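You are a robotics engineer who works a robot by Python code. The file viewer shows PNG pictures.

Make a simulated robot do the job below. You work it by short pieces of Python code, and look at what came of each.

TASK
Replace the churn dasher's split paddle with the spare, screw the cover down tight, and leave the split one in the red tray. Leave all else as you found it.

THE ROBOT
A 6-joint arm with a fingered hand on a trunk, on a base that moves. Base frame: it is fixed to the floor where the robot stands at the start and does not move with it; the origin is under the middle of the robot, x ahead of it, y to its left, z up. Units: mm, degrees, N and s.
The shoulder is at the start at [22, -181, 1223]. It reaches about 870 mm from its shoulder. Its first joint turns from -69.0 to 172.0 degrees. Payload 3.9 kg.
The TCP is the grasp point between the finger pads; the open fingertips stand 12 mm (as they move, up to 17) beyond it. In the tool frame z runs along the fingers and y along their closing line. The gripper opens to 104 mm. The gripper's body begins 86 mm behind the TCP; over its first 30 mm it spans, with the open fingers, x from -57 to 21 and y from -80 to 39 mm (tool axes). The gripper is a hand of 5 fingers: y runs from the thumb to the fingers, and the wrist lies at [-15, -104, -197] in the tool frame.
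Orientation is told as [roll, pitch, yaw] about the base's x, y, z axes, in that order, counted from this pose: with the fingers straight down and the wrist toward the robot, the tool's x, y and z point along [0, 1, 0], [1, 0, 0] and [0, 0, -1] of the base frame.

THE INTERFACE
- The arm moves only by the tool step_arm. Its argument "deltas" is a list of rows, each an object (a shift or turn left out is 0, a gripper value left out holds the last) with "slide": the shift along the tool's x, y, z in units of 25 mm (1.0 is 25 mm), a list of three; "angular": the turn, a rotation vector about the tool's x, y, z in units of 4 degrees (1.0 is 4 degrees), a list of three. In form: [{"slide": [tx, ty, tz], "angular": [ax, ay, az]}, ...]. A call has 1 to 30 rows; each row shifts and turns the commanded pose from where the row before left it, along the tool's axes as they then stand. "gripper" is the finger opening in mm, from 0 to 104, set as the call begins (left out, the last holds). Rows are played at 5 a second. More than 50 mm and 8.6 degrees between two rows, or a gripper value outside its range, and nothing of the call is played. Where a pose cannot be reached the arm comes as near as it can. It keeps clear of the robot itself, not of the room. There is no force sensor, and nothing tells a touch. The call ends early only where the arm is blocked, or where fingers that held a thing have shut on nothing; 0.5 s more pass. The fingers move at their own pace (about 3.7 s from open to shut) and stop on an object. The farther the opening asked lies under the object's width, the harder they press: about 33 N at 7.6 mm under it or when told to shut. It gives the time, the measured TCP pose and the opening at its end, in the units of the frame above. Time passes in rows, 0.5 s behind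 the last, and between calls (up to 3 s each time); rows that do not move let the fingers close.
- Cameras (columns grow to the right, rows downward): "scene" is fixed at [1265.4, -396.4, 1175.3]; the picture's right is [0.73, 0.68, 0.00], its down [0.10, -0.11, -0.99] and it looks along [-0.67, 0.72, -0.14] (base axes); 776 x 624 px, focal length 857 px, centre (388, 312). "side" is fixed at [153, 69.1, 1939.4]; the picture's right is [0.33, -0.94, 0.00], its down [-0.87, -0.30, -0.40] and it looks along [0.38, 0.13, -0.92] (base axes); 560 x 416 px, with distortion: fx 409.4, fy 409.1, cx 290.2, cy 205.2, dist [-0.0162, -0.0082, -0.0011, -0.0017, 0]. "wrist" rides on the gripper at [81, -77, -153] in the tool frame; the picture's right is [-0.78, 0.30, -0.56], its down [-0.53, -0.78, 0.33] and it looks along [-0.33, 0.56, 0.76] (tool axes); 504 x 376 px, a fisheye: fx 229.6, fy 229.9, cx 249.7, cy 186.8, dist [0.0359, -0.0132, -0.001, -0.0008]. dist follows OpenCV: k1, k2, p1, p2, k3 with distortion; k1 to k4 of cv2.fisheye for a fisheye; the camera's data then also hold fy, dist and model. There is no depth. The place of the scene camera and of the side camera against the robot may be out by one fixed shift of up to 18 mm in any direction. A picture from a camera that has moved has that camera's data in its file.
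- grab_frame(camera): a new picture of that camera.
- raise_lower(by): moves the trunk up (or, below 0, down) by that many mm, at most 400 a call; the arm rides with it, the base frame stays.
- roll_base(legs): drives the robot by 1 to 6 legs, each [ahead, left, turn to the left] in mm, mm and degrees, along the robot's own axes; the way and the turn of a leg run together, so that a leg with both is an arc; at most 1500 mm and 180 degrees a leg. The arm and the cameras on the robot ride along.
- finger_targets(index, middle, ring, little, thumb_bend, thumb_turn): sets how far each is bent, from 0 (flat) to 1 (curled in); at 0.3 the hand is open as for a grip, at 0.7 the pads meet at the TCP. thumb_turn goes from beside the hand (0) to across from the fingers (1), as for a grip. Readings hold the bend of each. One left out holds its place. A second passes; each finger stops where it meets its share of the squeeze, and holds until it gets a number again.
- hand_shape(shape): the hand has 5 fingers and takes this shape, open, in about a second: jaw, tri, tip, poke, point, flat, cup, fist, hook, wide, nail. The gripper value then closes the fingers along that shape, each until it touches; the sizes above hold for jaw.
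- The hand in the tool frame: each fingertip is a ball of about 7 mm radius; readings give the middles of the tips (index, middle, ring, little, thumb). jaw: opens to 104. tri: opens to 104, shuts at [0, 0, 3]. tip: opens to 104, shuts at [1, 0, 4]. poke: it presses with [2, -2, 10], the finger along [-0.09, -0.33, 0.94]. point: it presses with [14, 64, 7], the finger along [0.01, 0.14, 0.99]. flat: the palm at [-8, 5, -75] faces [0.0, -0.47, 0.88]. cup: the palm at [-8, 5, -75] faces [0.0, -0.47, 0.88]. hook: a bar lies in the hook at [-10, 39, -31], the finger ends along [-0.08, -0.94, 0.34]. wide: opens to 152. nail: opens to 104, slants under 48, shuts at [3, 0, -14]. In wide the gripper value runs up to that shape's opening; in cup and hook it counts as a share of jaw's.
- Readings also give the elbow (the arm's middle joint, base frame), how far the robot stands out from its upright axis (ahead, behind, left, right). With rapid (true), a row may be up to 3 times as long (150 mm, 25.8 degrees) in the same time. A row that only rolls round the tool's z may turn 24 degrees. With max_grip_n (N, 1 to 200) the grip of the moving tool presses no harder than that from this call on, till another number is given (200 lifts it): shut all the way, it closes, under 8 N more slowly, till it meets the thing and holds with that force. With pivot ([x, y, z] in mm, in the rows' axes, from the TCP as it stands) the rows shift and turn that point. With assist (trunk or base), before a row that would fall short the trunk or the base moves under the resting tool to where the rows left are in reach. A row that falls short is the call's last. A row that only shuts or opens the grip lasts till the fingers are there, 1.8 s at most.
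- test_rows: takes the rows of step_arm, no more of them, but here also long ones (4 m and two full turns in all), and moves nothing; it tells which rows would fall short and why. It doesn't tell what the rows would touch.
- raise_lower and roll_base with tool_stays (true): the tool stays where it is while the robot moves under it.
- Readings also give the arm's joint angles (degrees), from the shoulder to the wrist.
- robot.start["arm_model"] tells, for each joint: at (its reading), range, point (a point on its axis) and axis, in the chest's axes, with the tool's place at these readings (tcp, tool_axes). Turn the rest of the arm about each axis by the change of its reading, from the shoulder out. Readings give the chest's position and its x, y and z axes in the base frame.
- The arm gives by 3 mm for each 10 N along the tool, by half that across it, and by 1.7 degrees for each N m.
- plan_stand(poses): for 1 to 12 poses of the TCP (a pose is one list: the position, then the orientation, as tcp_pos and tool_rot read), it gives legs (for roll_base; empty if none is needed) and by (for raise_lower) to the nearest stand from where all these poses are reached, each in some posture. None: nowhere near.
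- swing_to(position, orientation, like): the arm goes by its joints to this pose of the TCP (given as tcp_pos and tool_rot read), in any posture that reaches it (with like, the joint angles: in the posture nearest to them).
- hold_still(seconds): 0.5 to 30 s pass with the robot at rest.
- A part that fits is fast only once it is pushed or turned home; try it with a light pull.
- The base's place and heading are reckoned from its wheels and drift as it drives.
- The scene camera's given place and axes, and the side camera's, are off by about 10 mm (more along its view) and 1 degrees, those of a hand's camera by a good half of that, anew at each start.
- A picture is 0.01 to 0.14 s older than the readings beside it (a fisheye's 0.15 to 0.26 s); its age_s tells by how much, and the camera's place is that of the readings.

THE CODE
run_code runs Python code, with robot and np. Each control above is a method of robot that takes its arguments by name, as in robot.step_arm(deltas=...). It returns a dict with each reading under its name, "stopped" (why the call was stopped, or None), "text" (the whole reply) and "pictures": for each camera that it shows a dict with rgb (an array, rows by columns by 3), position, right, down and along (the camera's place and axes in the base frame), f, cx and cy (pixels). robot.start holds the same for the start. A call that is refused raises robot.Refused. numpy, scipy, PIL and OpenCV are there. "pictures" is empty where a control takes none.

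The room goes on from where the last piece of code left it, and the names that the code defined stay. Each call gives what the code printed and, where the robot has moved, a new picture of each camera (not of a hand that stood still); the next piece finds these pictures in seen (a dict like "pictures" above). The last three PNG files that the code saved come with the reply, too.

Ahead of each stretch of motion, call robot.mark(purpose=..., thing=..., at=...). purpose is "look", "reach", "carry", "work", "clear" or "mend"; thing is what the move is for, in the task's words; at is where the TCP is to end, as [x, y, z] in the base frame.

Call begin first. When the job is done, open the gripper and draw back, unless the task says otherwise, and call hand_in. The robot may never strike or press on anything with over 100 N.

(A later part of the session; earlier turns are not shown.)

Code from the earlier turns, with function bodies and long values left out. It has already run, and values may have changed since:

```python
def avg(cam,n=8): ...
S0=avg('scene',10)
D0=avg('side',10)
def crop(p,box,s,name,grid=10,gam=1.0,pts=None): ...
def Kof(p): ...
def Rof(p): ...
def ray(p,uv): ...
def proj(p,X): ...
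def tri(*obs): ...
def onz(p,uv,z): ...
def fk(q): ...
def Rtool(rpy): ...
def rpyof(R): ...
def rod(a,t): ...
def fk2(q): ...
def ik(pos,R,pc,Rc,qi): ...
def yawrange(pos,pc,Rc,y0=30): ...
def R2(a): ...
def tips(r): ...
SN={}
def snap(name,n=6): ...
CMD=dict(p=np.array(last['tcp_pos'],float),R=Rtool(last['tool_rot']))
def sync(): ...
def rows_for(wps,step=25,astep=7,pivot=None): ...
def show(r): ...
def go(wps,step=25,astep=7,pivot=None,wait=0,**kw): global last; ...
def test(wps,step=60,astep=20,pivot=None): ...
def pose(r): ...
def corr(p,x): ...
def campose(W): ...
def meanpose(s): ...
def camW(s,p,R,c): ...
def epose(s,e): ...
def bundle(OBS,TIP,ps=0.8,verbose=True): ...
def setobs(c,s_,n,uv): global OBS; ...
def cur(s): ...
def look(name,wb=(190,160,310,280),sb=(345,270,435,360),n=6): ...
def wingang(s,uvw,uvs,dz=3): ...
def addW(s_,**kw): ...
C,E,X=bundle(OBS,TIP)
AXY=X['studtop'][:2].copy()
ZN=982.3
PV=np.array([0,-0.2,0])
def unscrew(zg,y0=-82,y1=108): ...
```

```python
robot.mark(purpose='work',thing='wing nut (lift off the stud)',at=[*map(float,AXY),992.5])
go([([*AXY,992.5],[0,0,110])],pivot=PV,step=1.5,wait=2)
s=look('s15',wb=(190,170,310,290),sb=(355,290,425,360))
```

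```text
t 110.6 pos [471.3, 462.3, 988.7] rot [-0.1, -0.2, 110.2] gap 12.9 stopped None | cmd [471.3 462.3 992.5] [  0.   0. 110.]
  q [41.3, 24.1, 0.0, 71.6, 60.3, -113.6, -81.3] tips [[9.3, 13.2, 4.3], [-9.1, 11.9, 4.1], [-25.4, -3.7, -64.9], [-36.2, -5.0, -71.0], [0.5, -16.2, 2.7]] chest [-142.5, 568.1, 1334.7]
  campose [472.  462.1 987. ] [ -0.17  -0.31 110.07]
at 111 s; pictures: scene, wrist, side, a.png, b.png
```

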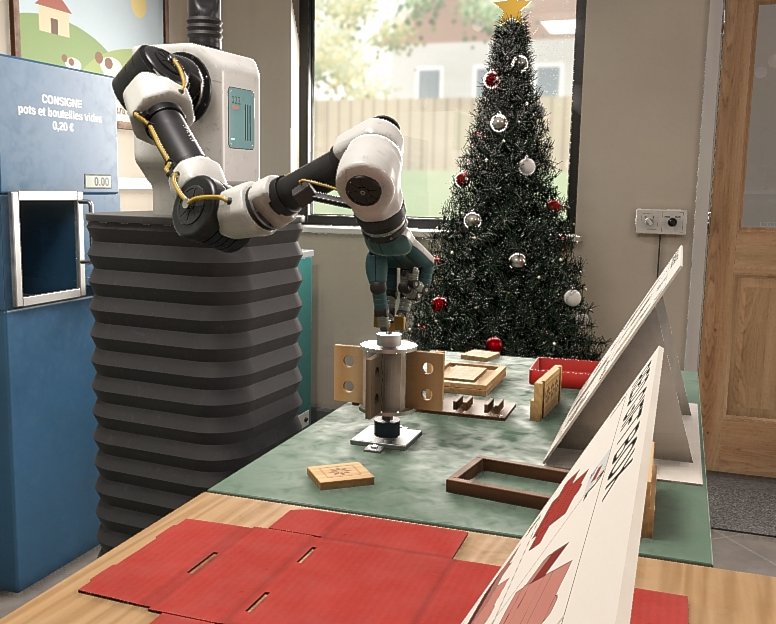

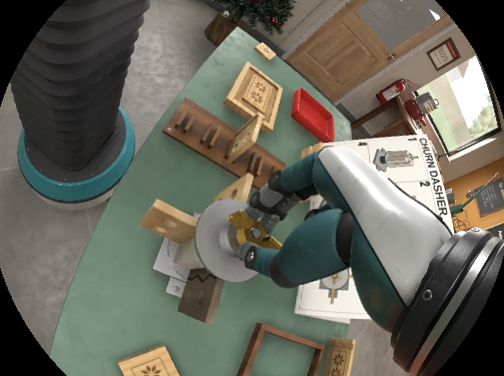

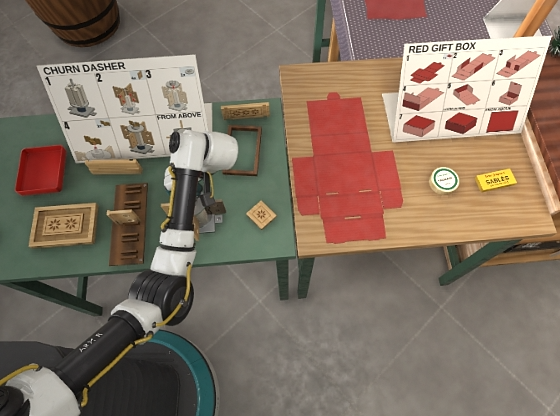

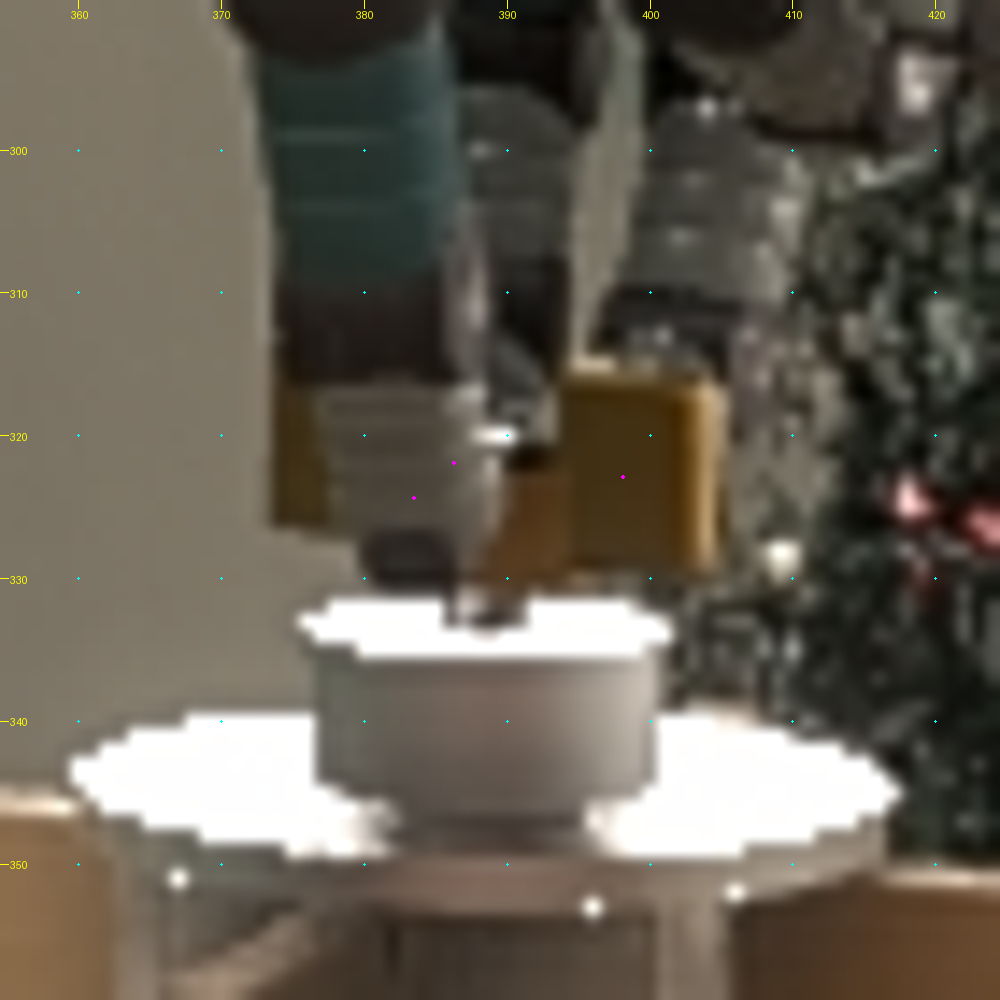

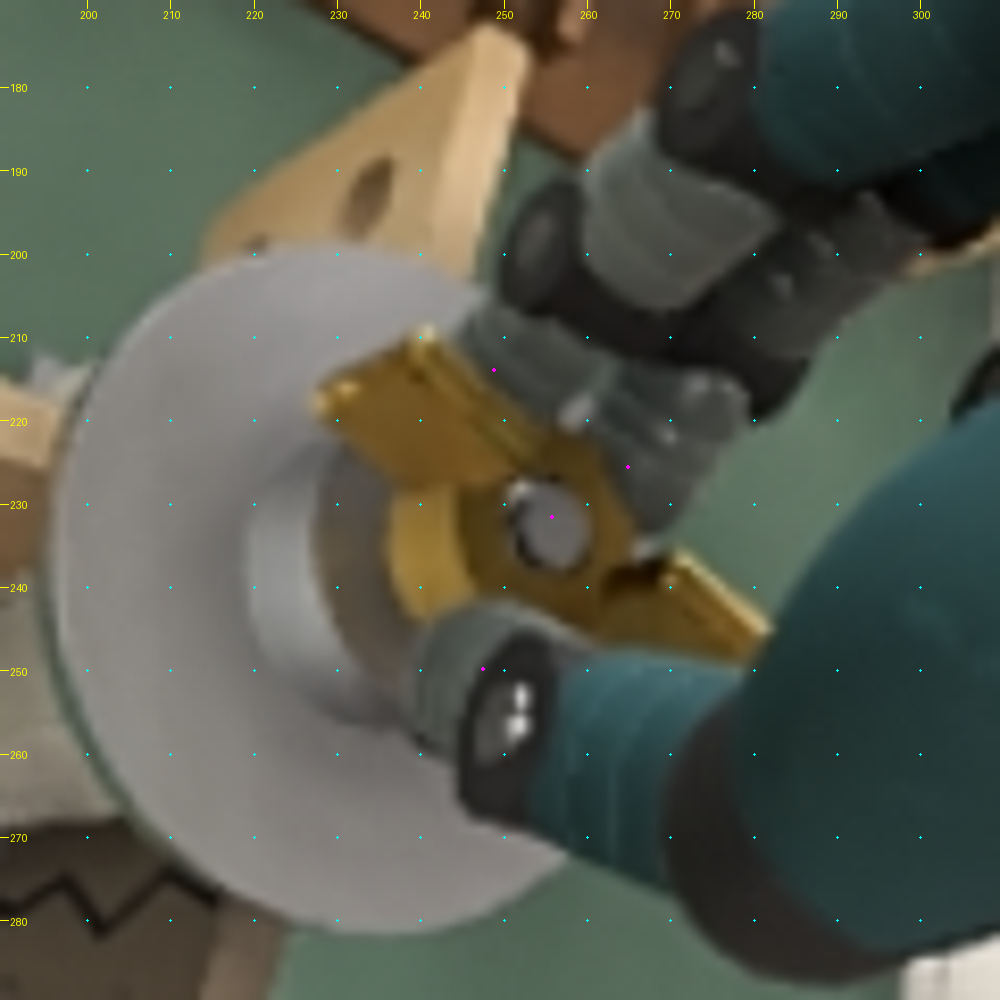

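```python
unscrew(987.2,y0=-80)
s=look('s16',wb=(190,170,310,290),sb=(355,290,425,360))
```

```text
t 112.2 pos [471.4, 461.8, 988.2] rot [-0.2, -0.1, 109.9] gap 63.6 stopped None | cmd [471.3 462.3 988.2] [  0.   0. 110.]
  q [41.4, 24.0, 0.0, 71.2, 59.9, -113.3, -81.4] tips [[9.0, 40.6, 3.4], [-8.5, 38.8, 3.9], [-25.2, -7.0, -56.3], [-35.5, -7.9, -62.4], [-0.2, -39.7, 3.6]] chest [-144.6, 565.9, 1334.3]
t 117.6 pos [470.2, 461.1, 984.8] rot [0.0, 0.3, -80.2] gap 63.6 stopped None | cmd [471.4 461.9 986.5] [  0.   0. -80.]
  q [35.7, -2.8, 0.0, 71.9, -41.3, -110.6, 88.1] tips [[9.0, 40.6, 3.4], [-9.7, 40.1, 4.3], [-25.2, -7.0, -56.3], [-35.5, -7.9, -62.4], [-0.2, -39.7, 3.6]] chest [-144.3, 570.0, 1334.1]
off [-0.5 -0.2 -1.7]
t 119.8 pos [470.9, 461.1, 987.2] rot [0.0, 0.2, -80.1] gap 13.6 stopped None | cmd [471.4 461.9 987.2] [  0.   0. -80.]
  q [35.9, -2.7, 0.0, 71.9, -41.3, -110.7, 87.9] tips [[9.0, 12.2, 5.0], [-9.4, 12.6, 3.9], [-25.2, -7.0, -56.3], [-35.8, -7.9, -63.7], [0.7, -18.1, 1.8]] chest [-144.2, 569.5, 1334.1]
t 125.6 pos [471.1, 462.1, 987.6] rot [0.2, -0.4, 108.1] gap 13.2 stopped None | cmd [471.3 462.3 990.7] [  0.   0. 108.]
  q [40.7, 24.4, 0.0, 72.2, 60.7, -112.4, -79.2] tips [[7.9, 12.5, 5.4], [-9.0, 10.5, 4.2], [-25.3, -4.2, -65.0], [-36.8, -4.4, -69.9], [-0.1, -17.0, 3.5]] chest [-142.2, 567.4, 1333.7]
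  campose [472.  463.  987.8] [  0.03  -0.44 108.05]
at 126 s; pictures: scene, wrist, side, a.png, b.png
```

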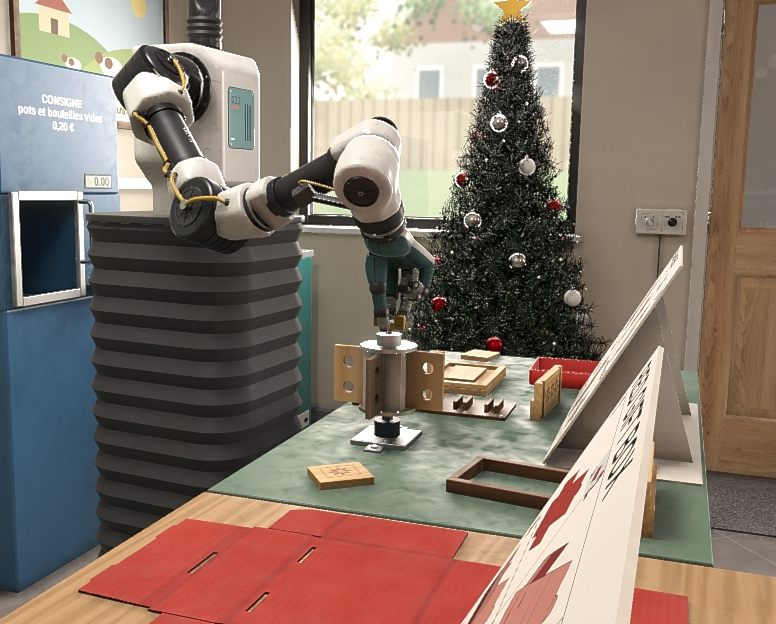

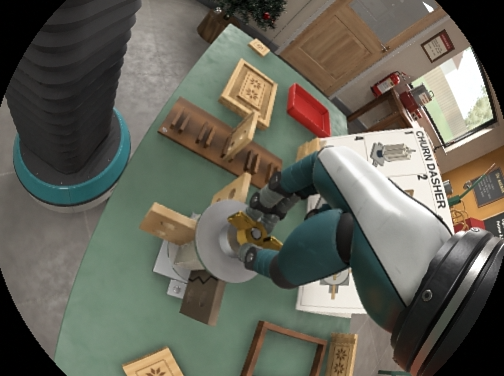

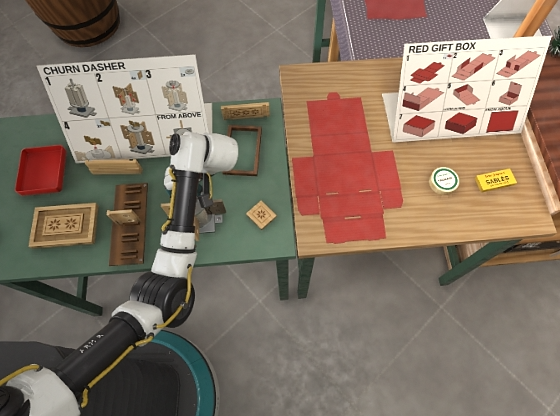

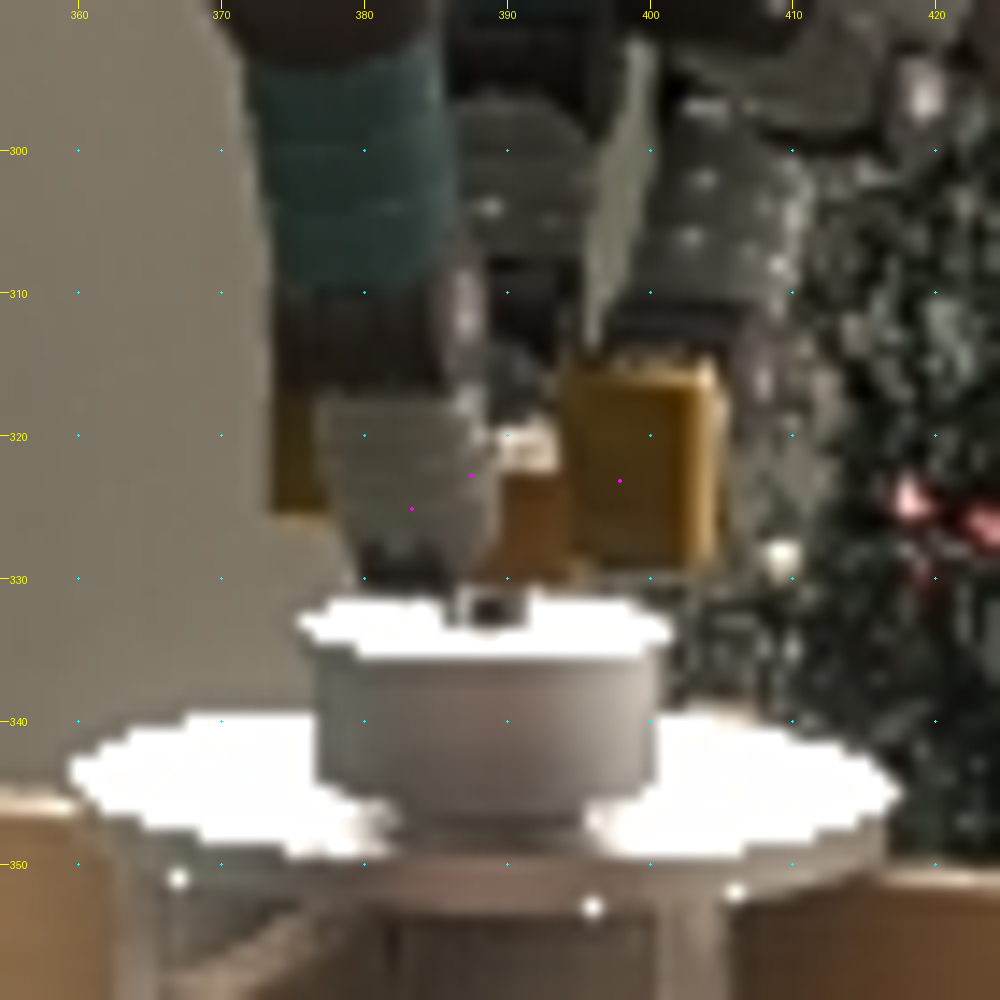

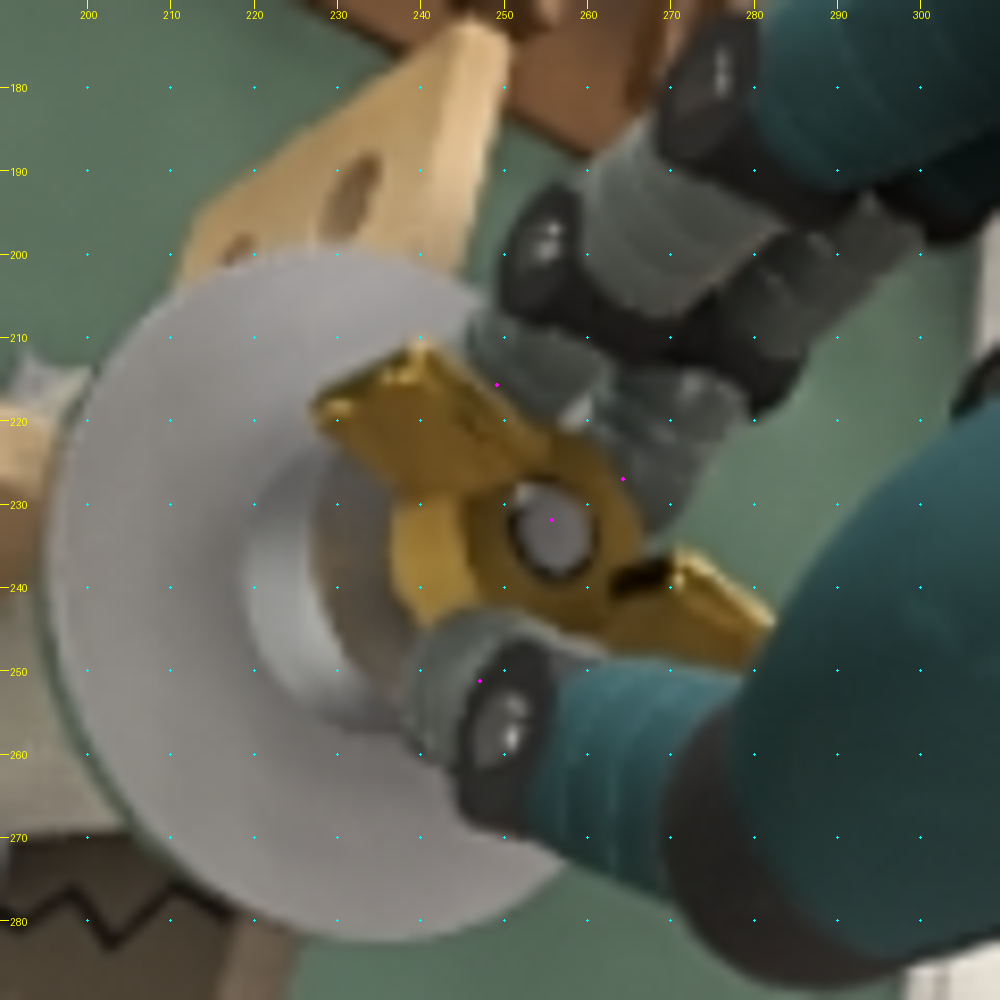

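```python
unscrew(988.2,y0=-79)
s=look('s17',wb=(190,170,310,290),sb=(355,290,425,360))
```

```text
t 127.2 pos [471.8, 461.7, 987.2] rot [0.1, -0.4, 107.9] gap 63.8 stopped None | cmd [471.3 462.3 989.2] [  0.   0. 108.]
  q [40.8, 24.3, 0.0, 71.9, 60.5, -112.3, -79.4] tips [[8.9, 38.2, 4.3], [-8.4, 40.3, 3.3], [-25.1, -7.0, -55.4], [-36.1, -8.4, -62.1], [-0.5, -40.4, 2.5]] chest [-144.3, 567.1, 1333.1]
t 132.4 pos [470.6, 461.3, 984.9] rot [0.0, -0.1, -79.1] gap 63.8 stopped None | cmd [471.4 461.9 987.5] [  0.   0. -79.]
  q [35.7, -2.8, 0.0, 72.0, -41.6, -110.1, 87.0] tips [[8.9, 38.2, 4.3], [-8.4, 40.3, 3.3], [-25.1, -7.0, -55.4], [-36.1, -8.4, -62.1], [-0.5, -40.4, 2.5]] chest [-144.1, 568.7, 1334.5]
off [ 0.  -0.4 -2.4]
t 134.7 pos [472.0, 460.9, 987.5] rot [-0.1, -0.1, -79.0] gap 12.4 stopped None | cmd [471.4 461.9 988.2] [  0.   0. -79.]
  q [35.9, -2.9, 0.0, 72.2, -41.8, -110.3, 86.5] tips [[8.7, 11.4, 4.9], [-8.8, 13.3, 3.8], [-24.5, -7.6, -57.2], [-36.0, -8.3, -63.1], [-0.4, -16.8, 3.0]] chest [-144.7, 568.3, 1334.4]
t 140.3 pos [470.8, 462.2, 991.1] rot [-0.2, -0.3, 108.4] gap 13.1 stopped None | cmd [471.3 462.3 991.7] [  0.   0. 108.]
  q [40.9, 24.5, 0.0, 72.4, 60.9, -112.7, -79.4] tips [[9.2, 11.1, 5.3], [-7.3, 12.2, 3.5], [-25.8, -4.4, -65.0], [-37.0, -5.0, -71.1], [0.1, -17.2, 3.0]] chest [-144.3, 567.9, 1334.4]
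  campose [471.8 463.  991.5] [ -0.13  -0.43 108.29]
at 140 s; pictures: scene, wrist, side, a.png, b.png
```

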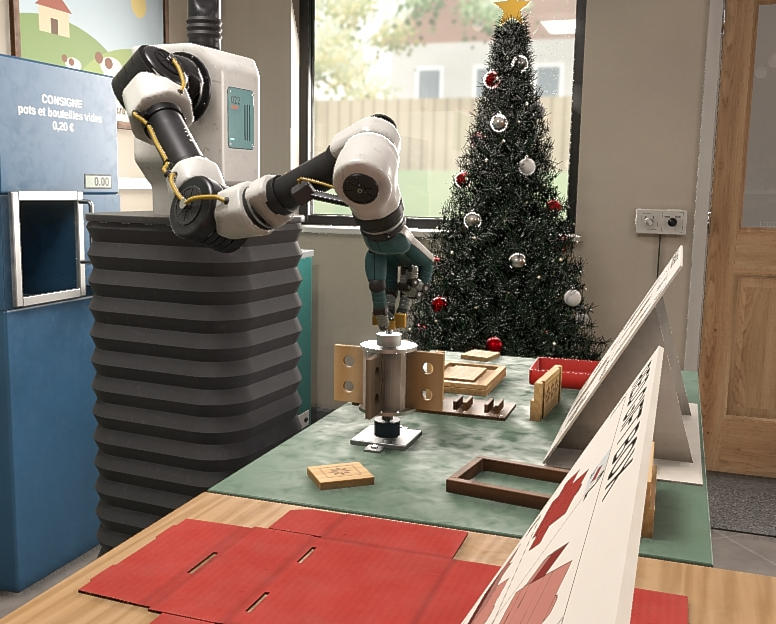

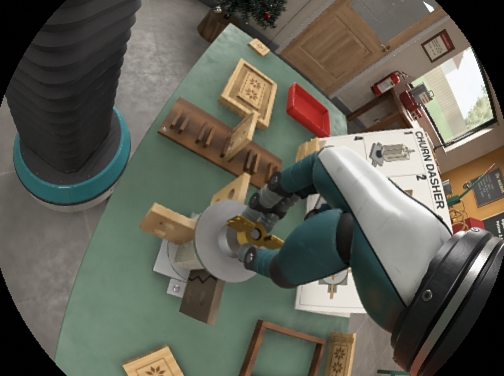

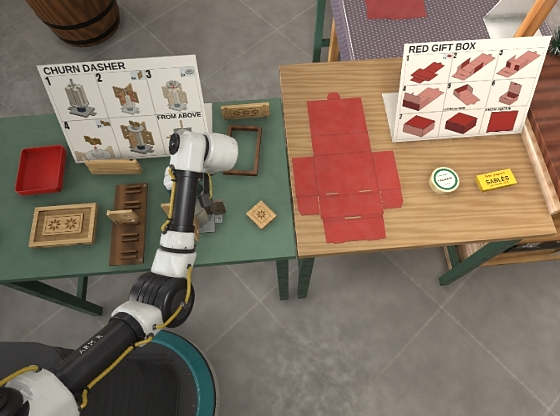

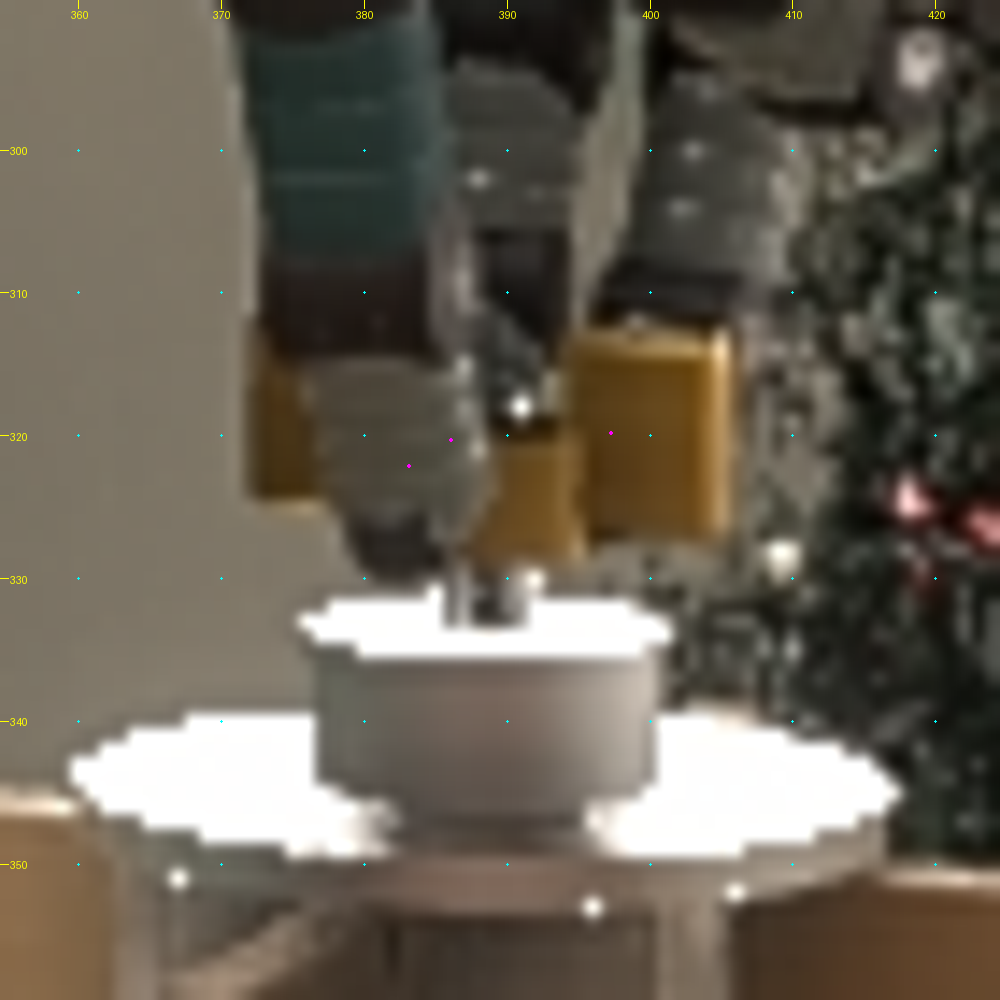

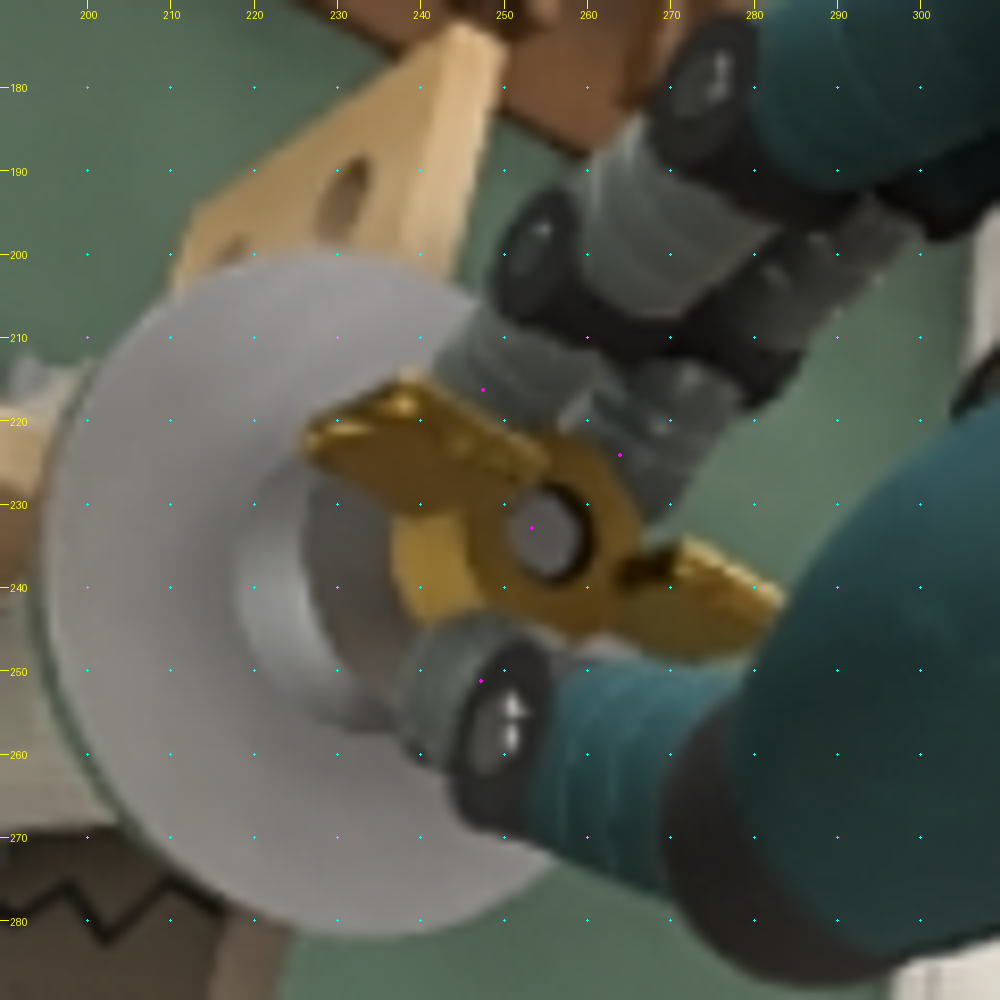

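```python
d=X['farpad_top']-X['nearpad_top'];d2=X['lefttop']-X['splittop'];print(np.degrees(np.arctan2(d[1],d[0])),np.degrees(np.arctan2(d2[1],d2[0]))-90)
TH=25.2;U=np.array([np.cos(np.radians(TH)),np.sin(np.radians(TH))]);V=np.array([-U[1],U[0]])
def uvz(u,v,z): return [*map(float,AXY+u*U+v*V),float(z)]
def touv(P): P=np.array(P);return np.array([(P[:2]-AXY)@U,(P[:2]-AXY)@V,P[2]]).round(1)
Dc=corr(D0,C[2]);Sc=corr(S0,C[1])
print([touv(onz(Dc,uv,820)) for uv in[(295,255.5),(150,267),(0,278.5)]])
NUT=uvz(-68,108,833.5)
robot.mark(purpose='carry',thing='wing nut (set aside on the table)',at=NUT)
go([([*AXY,1008],[0,0,108],3),([*AXY,1022],[0,0,104],7)],pivot=PV,wait=1)
s=look('s18',wb=(190,170,310,290),sb=(345,270,435,360))
test([(uvz(-40,70,1022),[0,0,45]),(uvz(-68,108,980),[0,0,25]),(uvz(-68,108,834),[0,0,25])],pivot=PV)
```

```text
25.20829888211577 25.15606392157919
[array([-130.7, -262.7,  820. ]), array([-127.5,  140.7,  820. ]), array([-124.3,  551.4,  820. ])]
t 142.5 pos [473.6, 462.6, 1020.5] rot [0.0, -0.3, 104.3] gap 13.6 stopped None | cmd [ 471.3  462.3 1022. ] [  0.   0. 104.]
  q [40.9, 26.2, 0.0, 77.6, 63.7, -113.3, -71.4] tips [[9.4, 10.7, 4.7], [-9.5, 12.0, 4.1], [-25.8, -4.4, -65.0], [-37.0, -5.0, -71.1], [0.1, -17.2, 3.0]] chest [-142.8, 567.2, 1334.8]
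  campose [ 471.1  462.9 1020.8] [  0.08  -0.45 104.25]
8 would fall short: row 6, 7, 8 (row 6: the arm would meet the robot's body; short by 6.0 mm and 0.0 degrees; the last pose is in reach with the trunk moved by -100.0 mm; with assist the robot looks for a place from which the rows are in reach)
fingertips at the last pose, as now bent (base frame): [[370.0, 543.0, 829.0], [379.0, 527.0, 829.0], [371.0, 506.0, 898.0], [375.0, 495.0, 904.0], [348.0, 523.0, 830.0]]
at 143 s; pictures: scene, wrist, side, a.png, b.png
```

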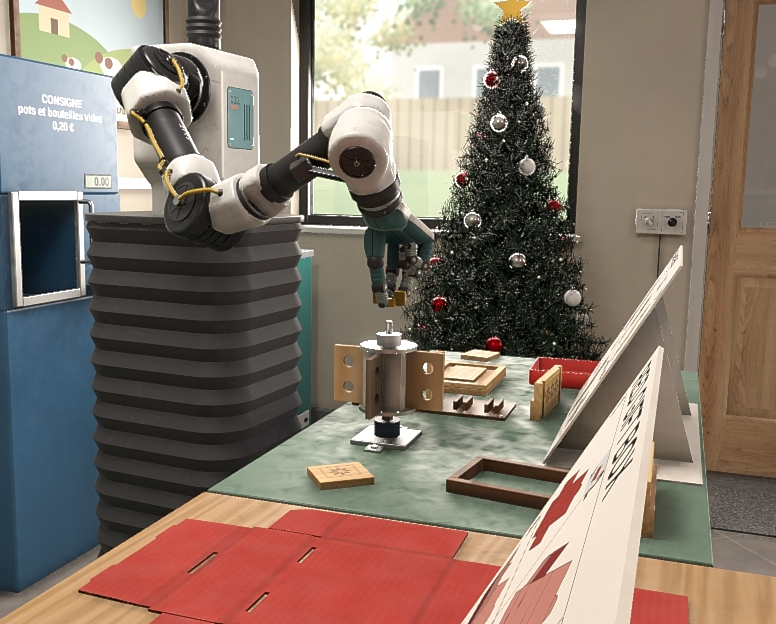

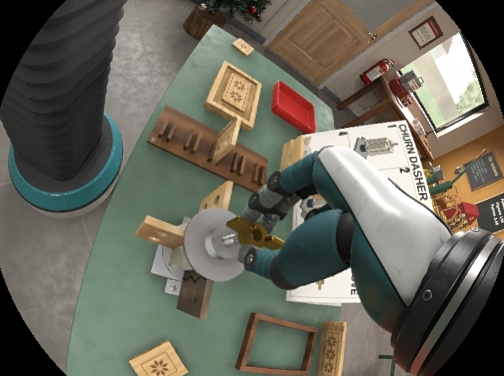

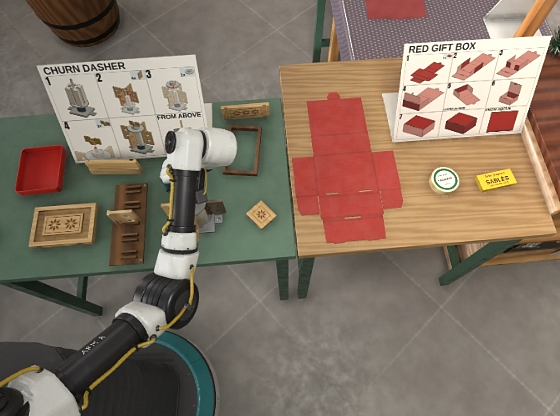

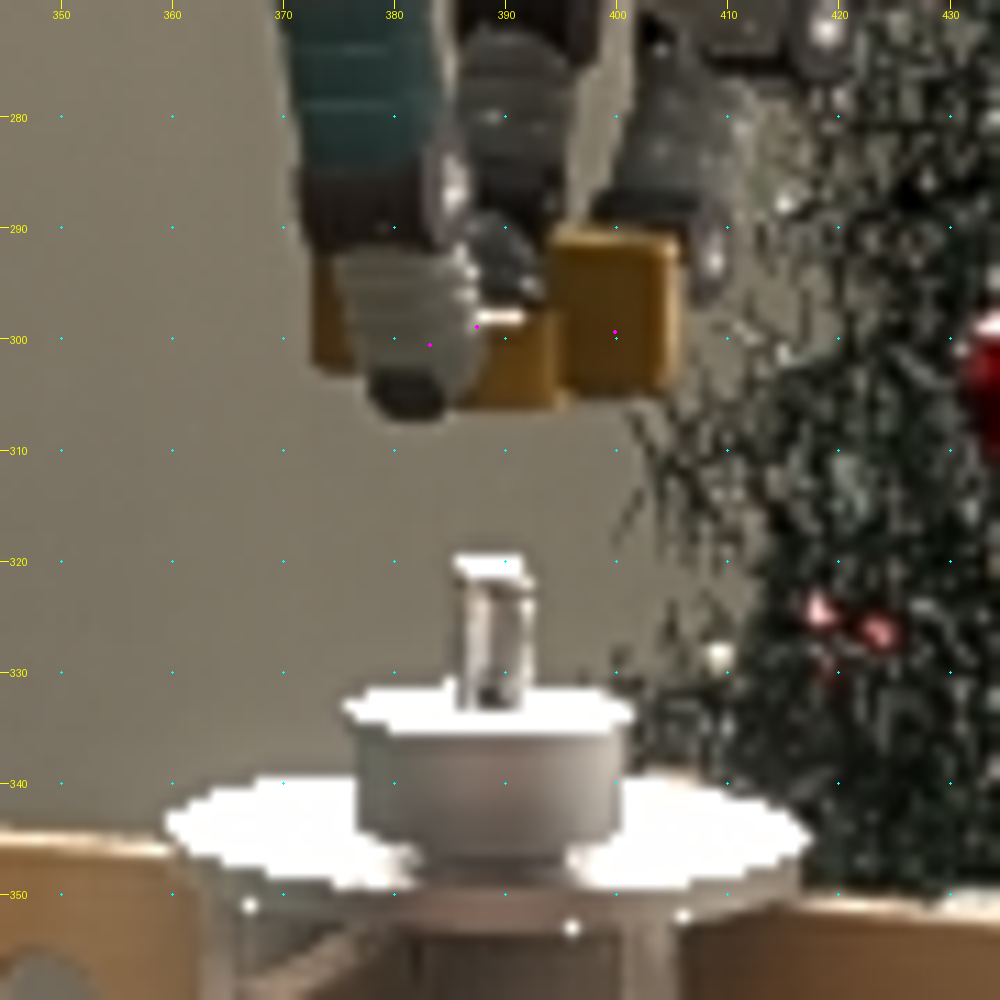

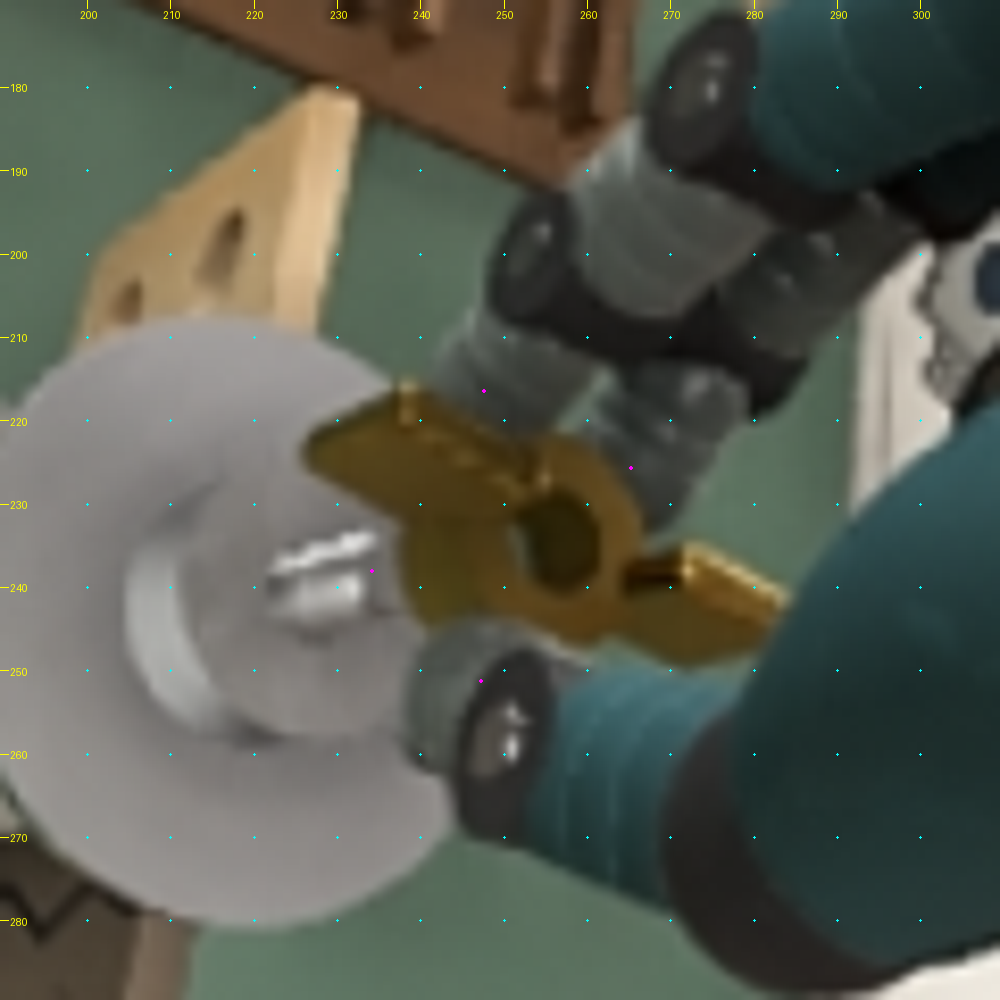

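```python
def t1(wps,**k):
    rows,p,R=rows_for(wps,60,20,PV);print(len(rows),robot.test_rows(deltas=rows)['text'].split('\n')[0])
for u,v,y in[(-85,-205,25),(-85,-205,45),(-85,-195,-10),(-72,-112,25),(-72,-112,70),(-80,-85,75),(-85,-60,95),(-68,108,0),(-60,100,10),(-60,100,40)]:
    print(u,v,y,end=' ');t1([(uvz(u,v,1000),[0,0,y]),(uvz(u,v,832),[0,0,y])])
print('spare',end=' ');t1([(uvz(15,200,1030),[0,0,25]),(uvz(15,200,885),[0,0,25])])
print('pad',end=' ');t1([(uvz(0,-55,1060),[0,0,25]),(uvz(0,-55,930),[0,0,25])])
for k in('stamp_n','stamp_r','stamp_l','stamp_f','rootfar','rootnear','tipfar','tipnear','splittop','base_nr'):print(k,touv(X[k]))
```

```text
-85 -205 25 7 every row is in reach
-85 -205 45 7 every row is in reach
-85 -195 -10 9 every row is in reach
-72 -112 25 7 every row is in reach
-72 -112 70 6 every row is in reach
-80 -85 75 5 every row is in reach
-85 -60 95 5 every row is in reach
-68 108 0 9 would fall short: row 6, 7, 8, 9 (row 6: the arm would meet the robot's body; short by 8.0 mm and 7.0 degrees; no clear posture reaches the last pose from here; it does with the base 71.0 mm ahead and 71.0 to the left; it does with the tool turned by [0.0, 15.0, 0.0] degrees about the base axes; with assist the robot looks for a place from which the rows are in reach)
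-60 100 10 8 would fall short: row 6, 7, 8 (row 6: the arm would meet the robot's body; short by 22.0 mm and 0.0 degrees; the last pose is in reach with the trunk moved by -250.0 mm; with assist the robot looks for a place from which the rows are in reach)
-60 100 40 7 every row is in reach
spare 7 would fall short: row 4, 5, 6, 7 (row 4: the arm would meet the robot's body; short by 33.0 mm and 14.0 degrees; no clear posture reaches the last pose from here; it does with the base 0.0 mm ahead and 100.0 to the left; it does with the tool turned by [14.0, 6.0, 0.0] degrees about the base axes; with assist the robot looks for a place from which the rows are in reach)
pad 7 every row is in reach
stamp_n [ -45.7 -173.   829.7]
stamp_r [  -7.3 -220.5  829.1]
stamp_l [   6.7 -131.9  829.3]
stamp_f [  43.9 -178.4  829.7]
rootfar [ 20.2 239.3 900.7]
rootnear [  4.4 238.2 902.6]
tipfar [ 15.2 171.2 903.1]
tipnear [  7.7 172.1 901.9]
splittop [ -0.4 -79.2 949.2]
base_nr [-39.5 -40.1 825.8]
at 143 s; pictures: scene, wrist, side
```

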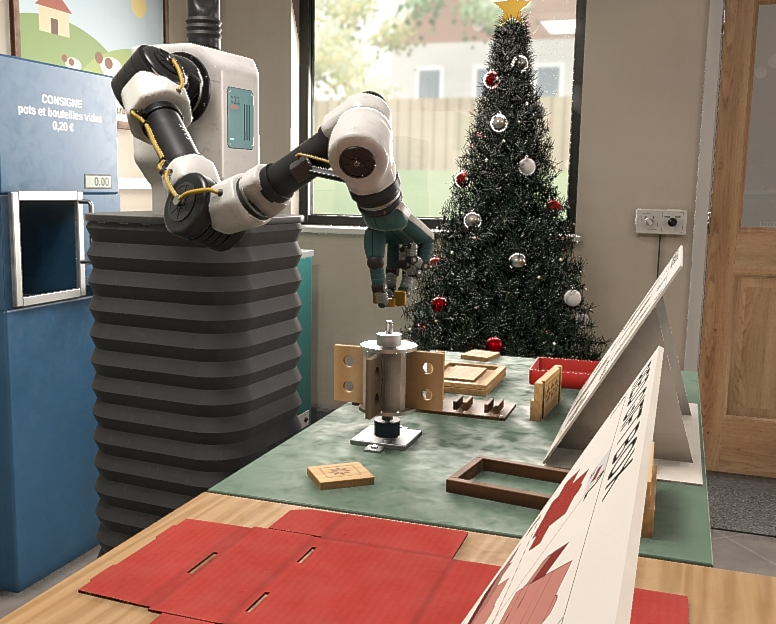

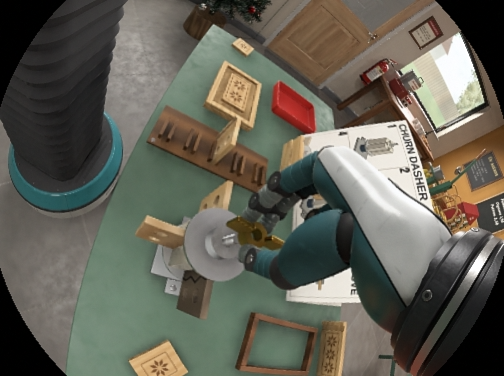

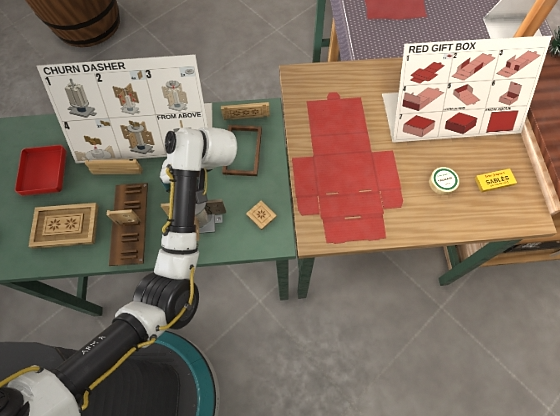

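```python
CMD['p']=CMD['p']+[0.5,0.3,-1.0]
NUT=uvz(-88,-210,832.5)
robot.mark(purpose='carry',thing='wing nut (set aside on the table)',at=NUT)
go([(uvz(-50,-120,1010),[0,0,58]),(uvz(-82,-195,940),[0,0,28]),(uvz(-88,-210,870),[0,0,25],22),(uvz(-88,-210,840),[0,0,25],10)],pivot=PV,step=25,wait=1)
c=proj(Sc,NUT)[0].astype(int);SBN=(c[0]-45,c[1]-55,c[0]+45,c[1]+35)
s=look('s19',wb=(170,130,330,290),sb=SBN)
```

```text
t 147.0 pos [480.5, 234.5, 838.9] rot [0.1, -0.4, 25.0] gap 12.1 stopped None | cmd [481.3 234.7 840. ] [ 0.  0. 25.]
  q [5.9, 44.5, 0.0, 74.0, 57.1, -48.8, -21.4] tips [[9.4, 10.7, 4.7], [-9.5, 12.0, 4.1], [-25.8, -4.4, -65.0], [-37.0, -5.0, -71.1], [0.1, -17.2, 3.0]] chest [-144.9, 565.0, 1334.2]
  campose [482.  234.  838.7] [-0.07 -0.31 24.86]
at 147 s; pictures: scene, wrist, side, a.png, b.png
```

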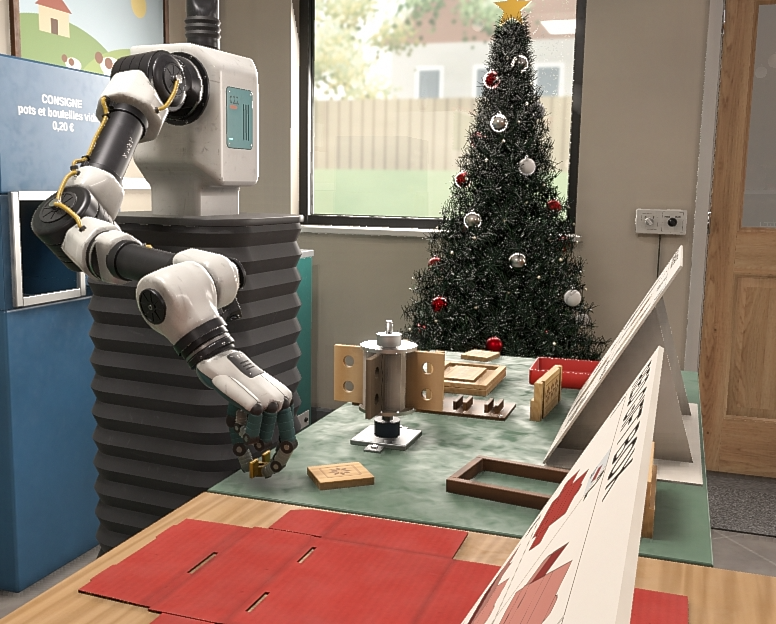

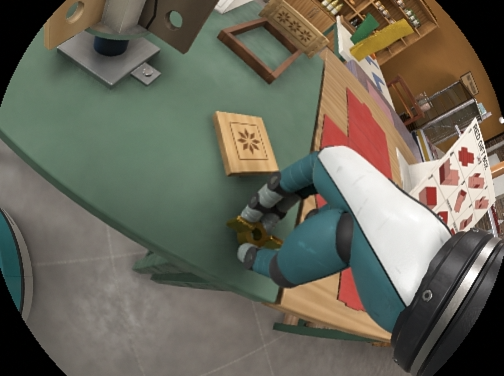

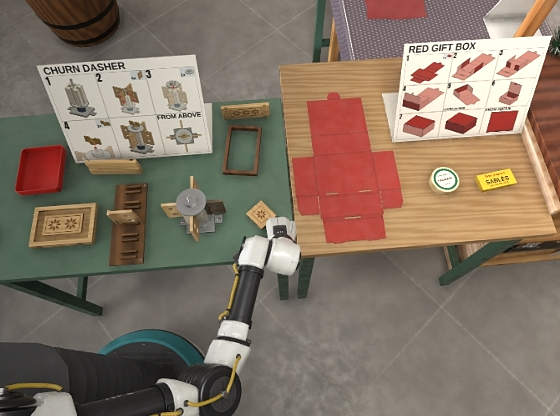

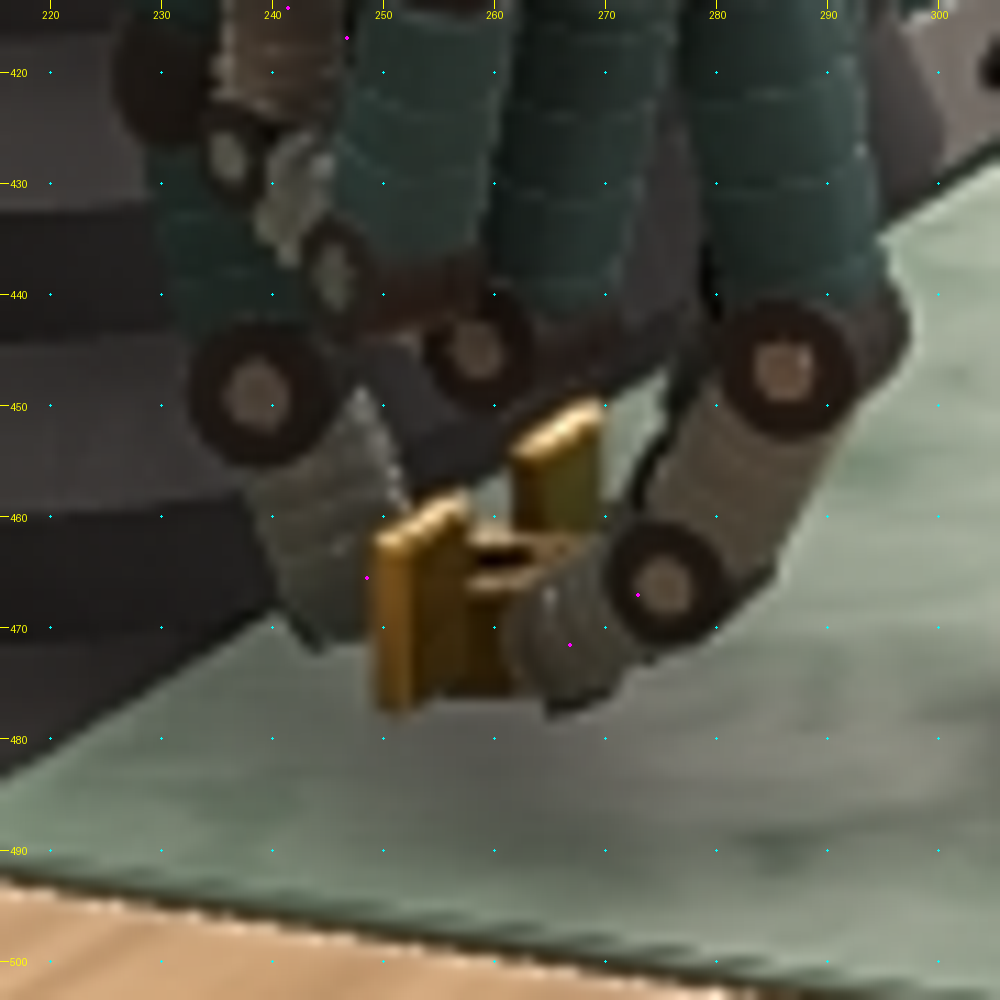

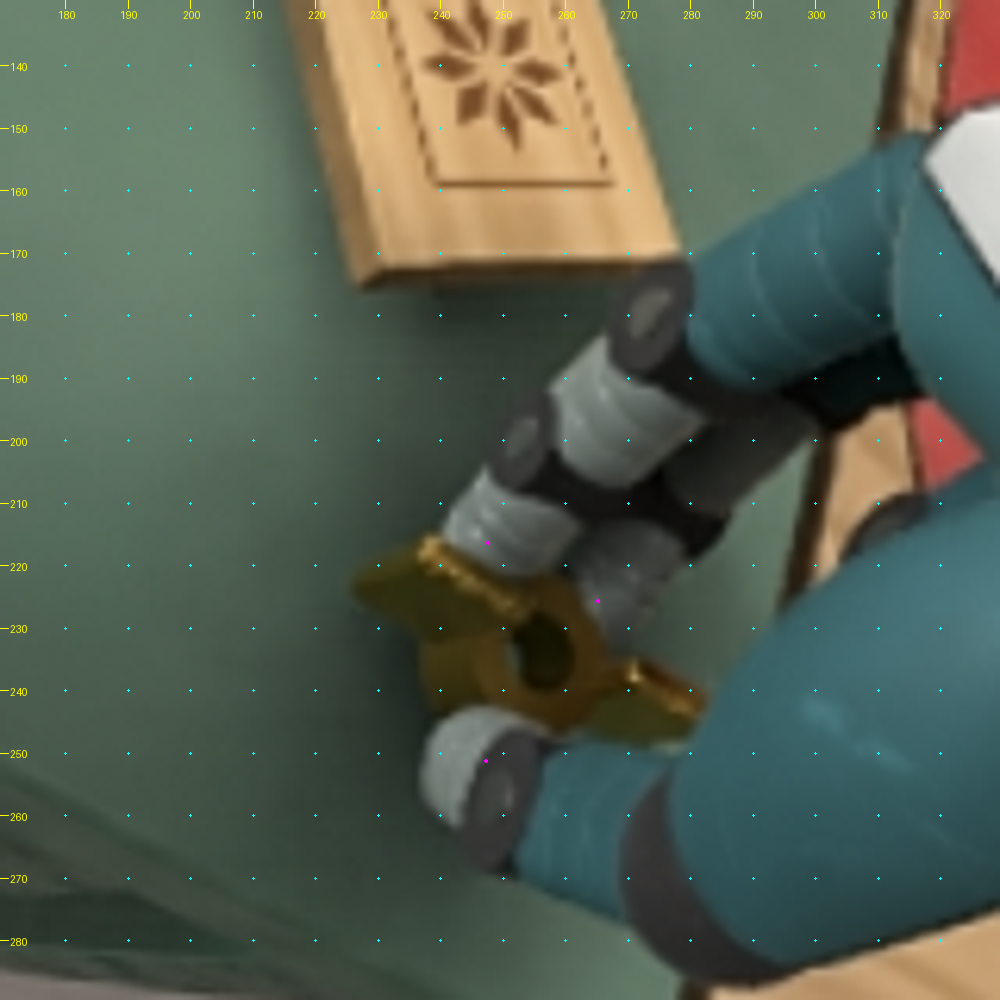

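```python
crop(SN['s19']['W'],(40,0,290,185),5.5,'c.png')
cw=cur(SN['s19'])
print(tri((cw,(230.5,172)),(Sc,(307,466.7))),tri((cw,(226,175.7)),(Sc,(306.7,474.6))))
crop(S0,(300,455,380,495),14,'a.png',grid=5)
```

```text
(array([503.9, 286.2, 829.4]), [0.3, 0.3]) (array([504.5, 285.8, 819.8]), [0.1, 0.1])
at 147 s; pictures: c.png, a.png
```

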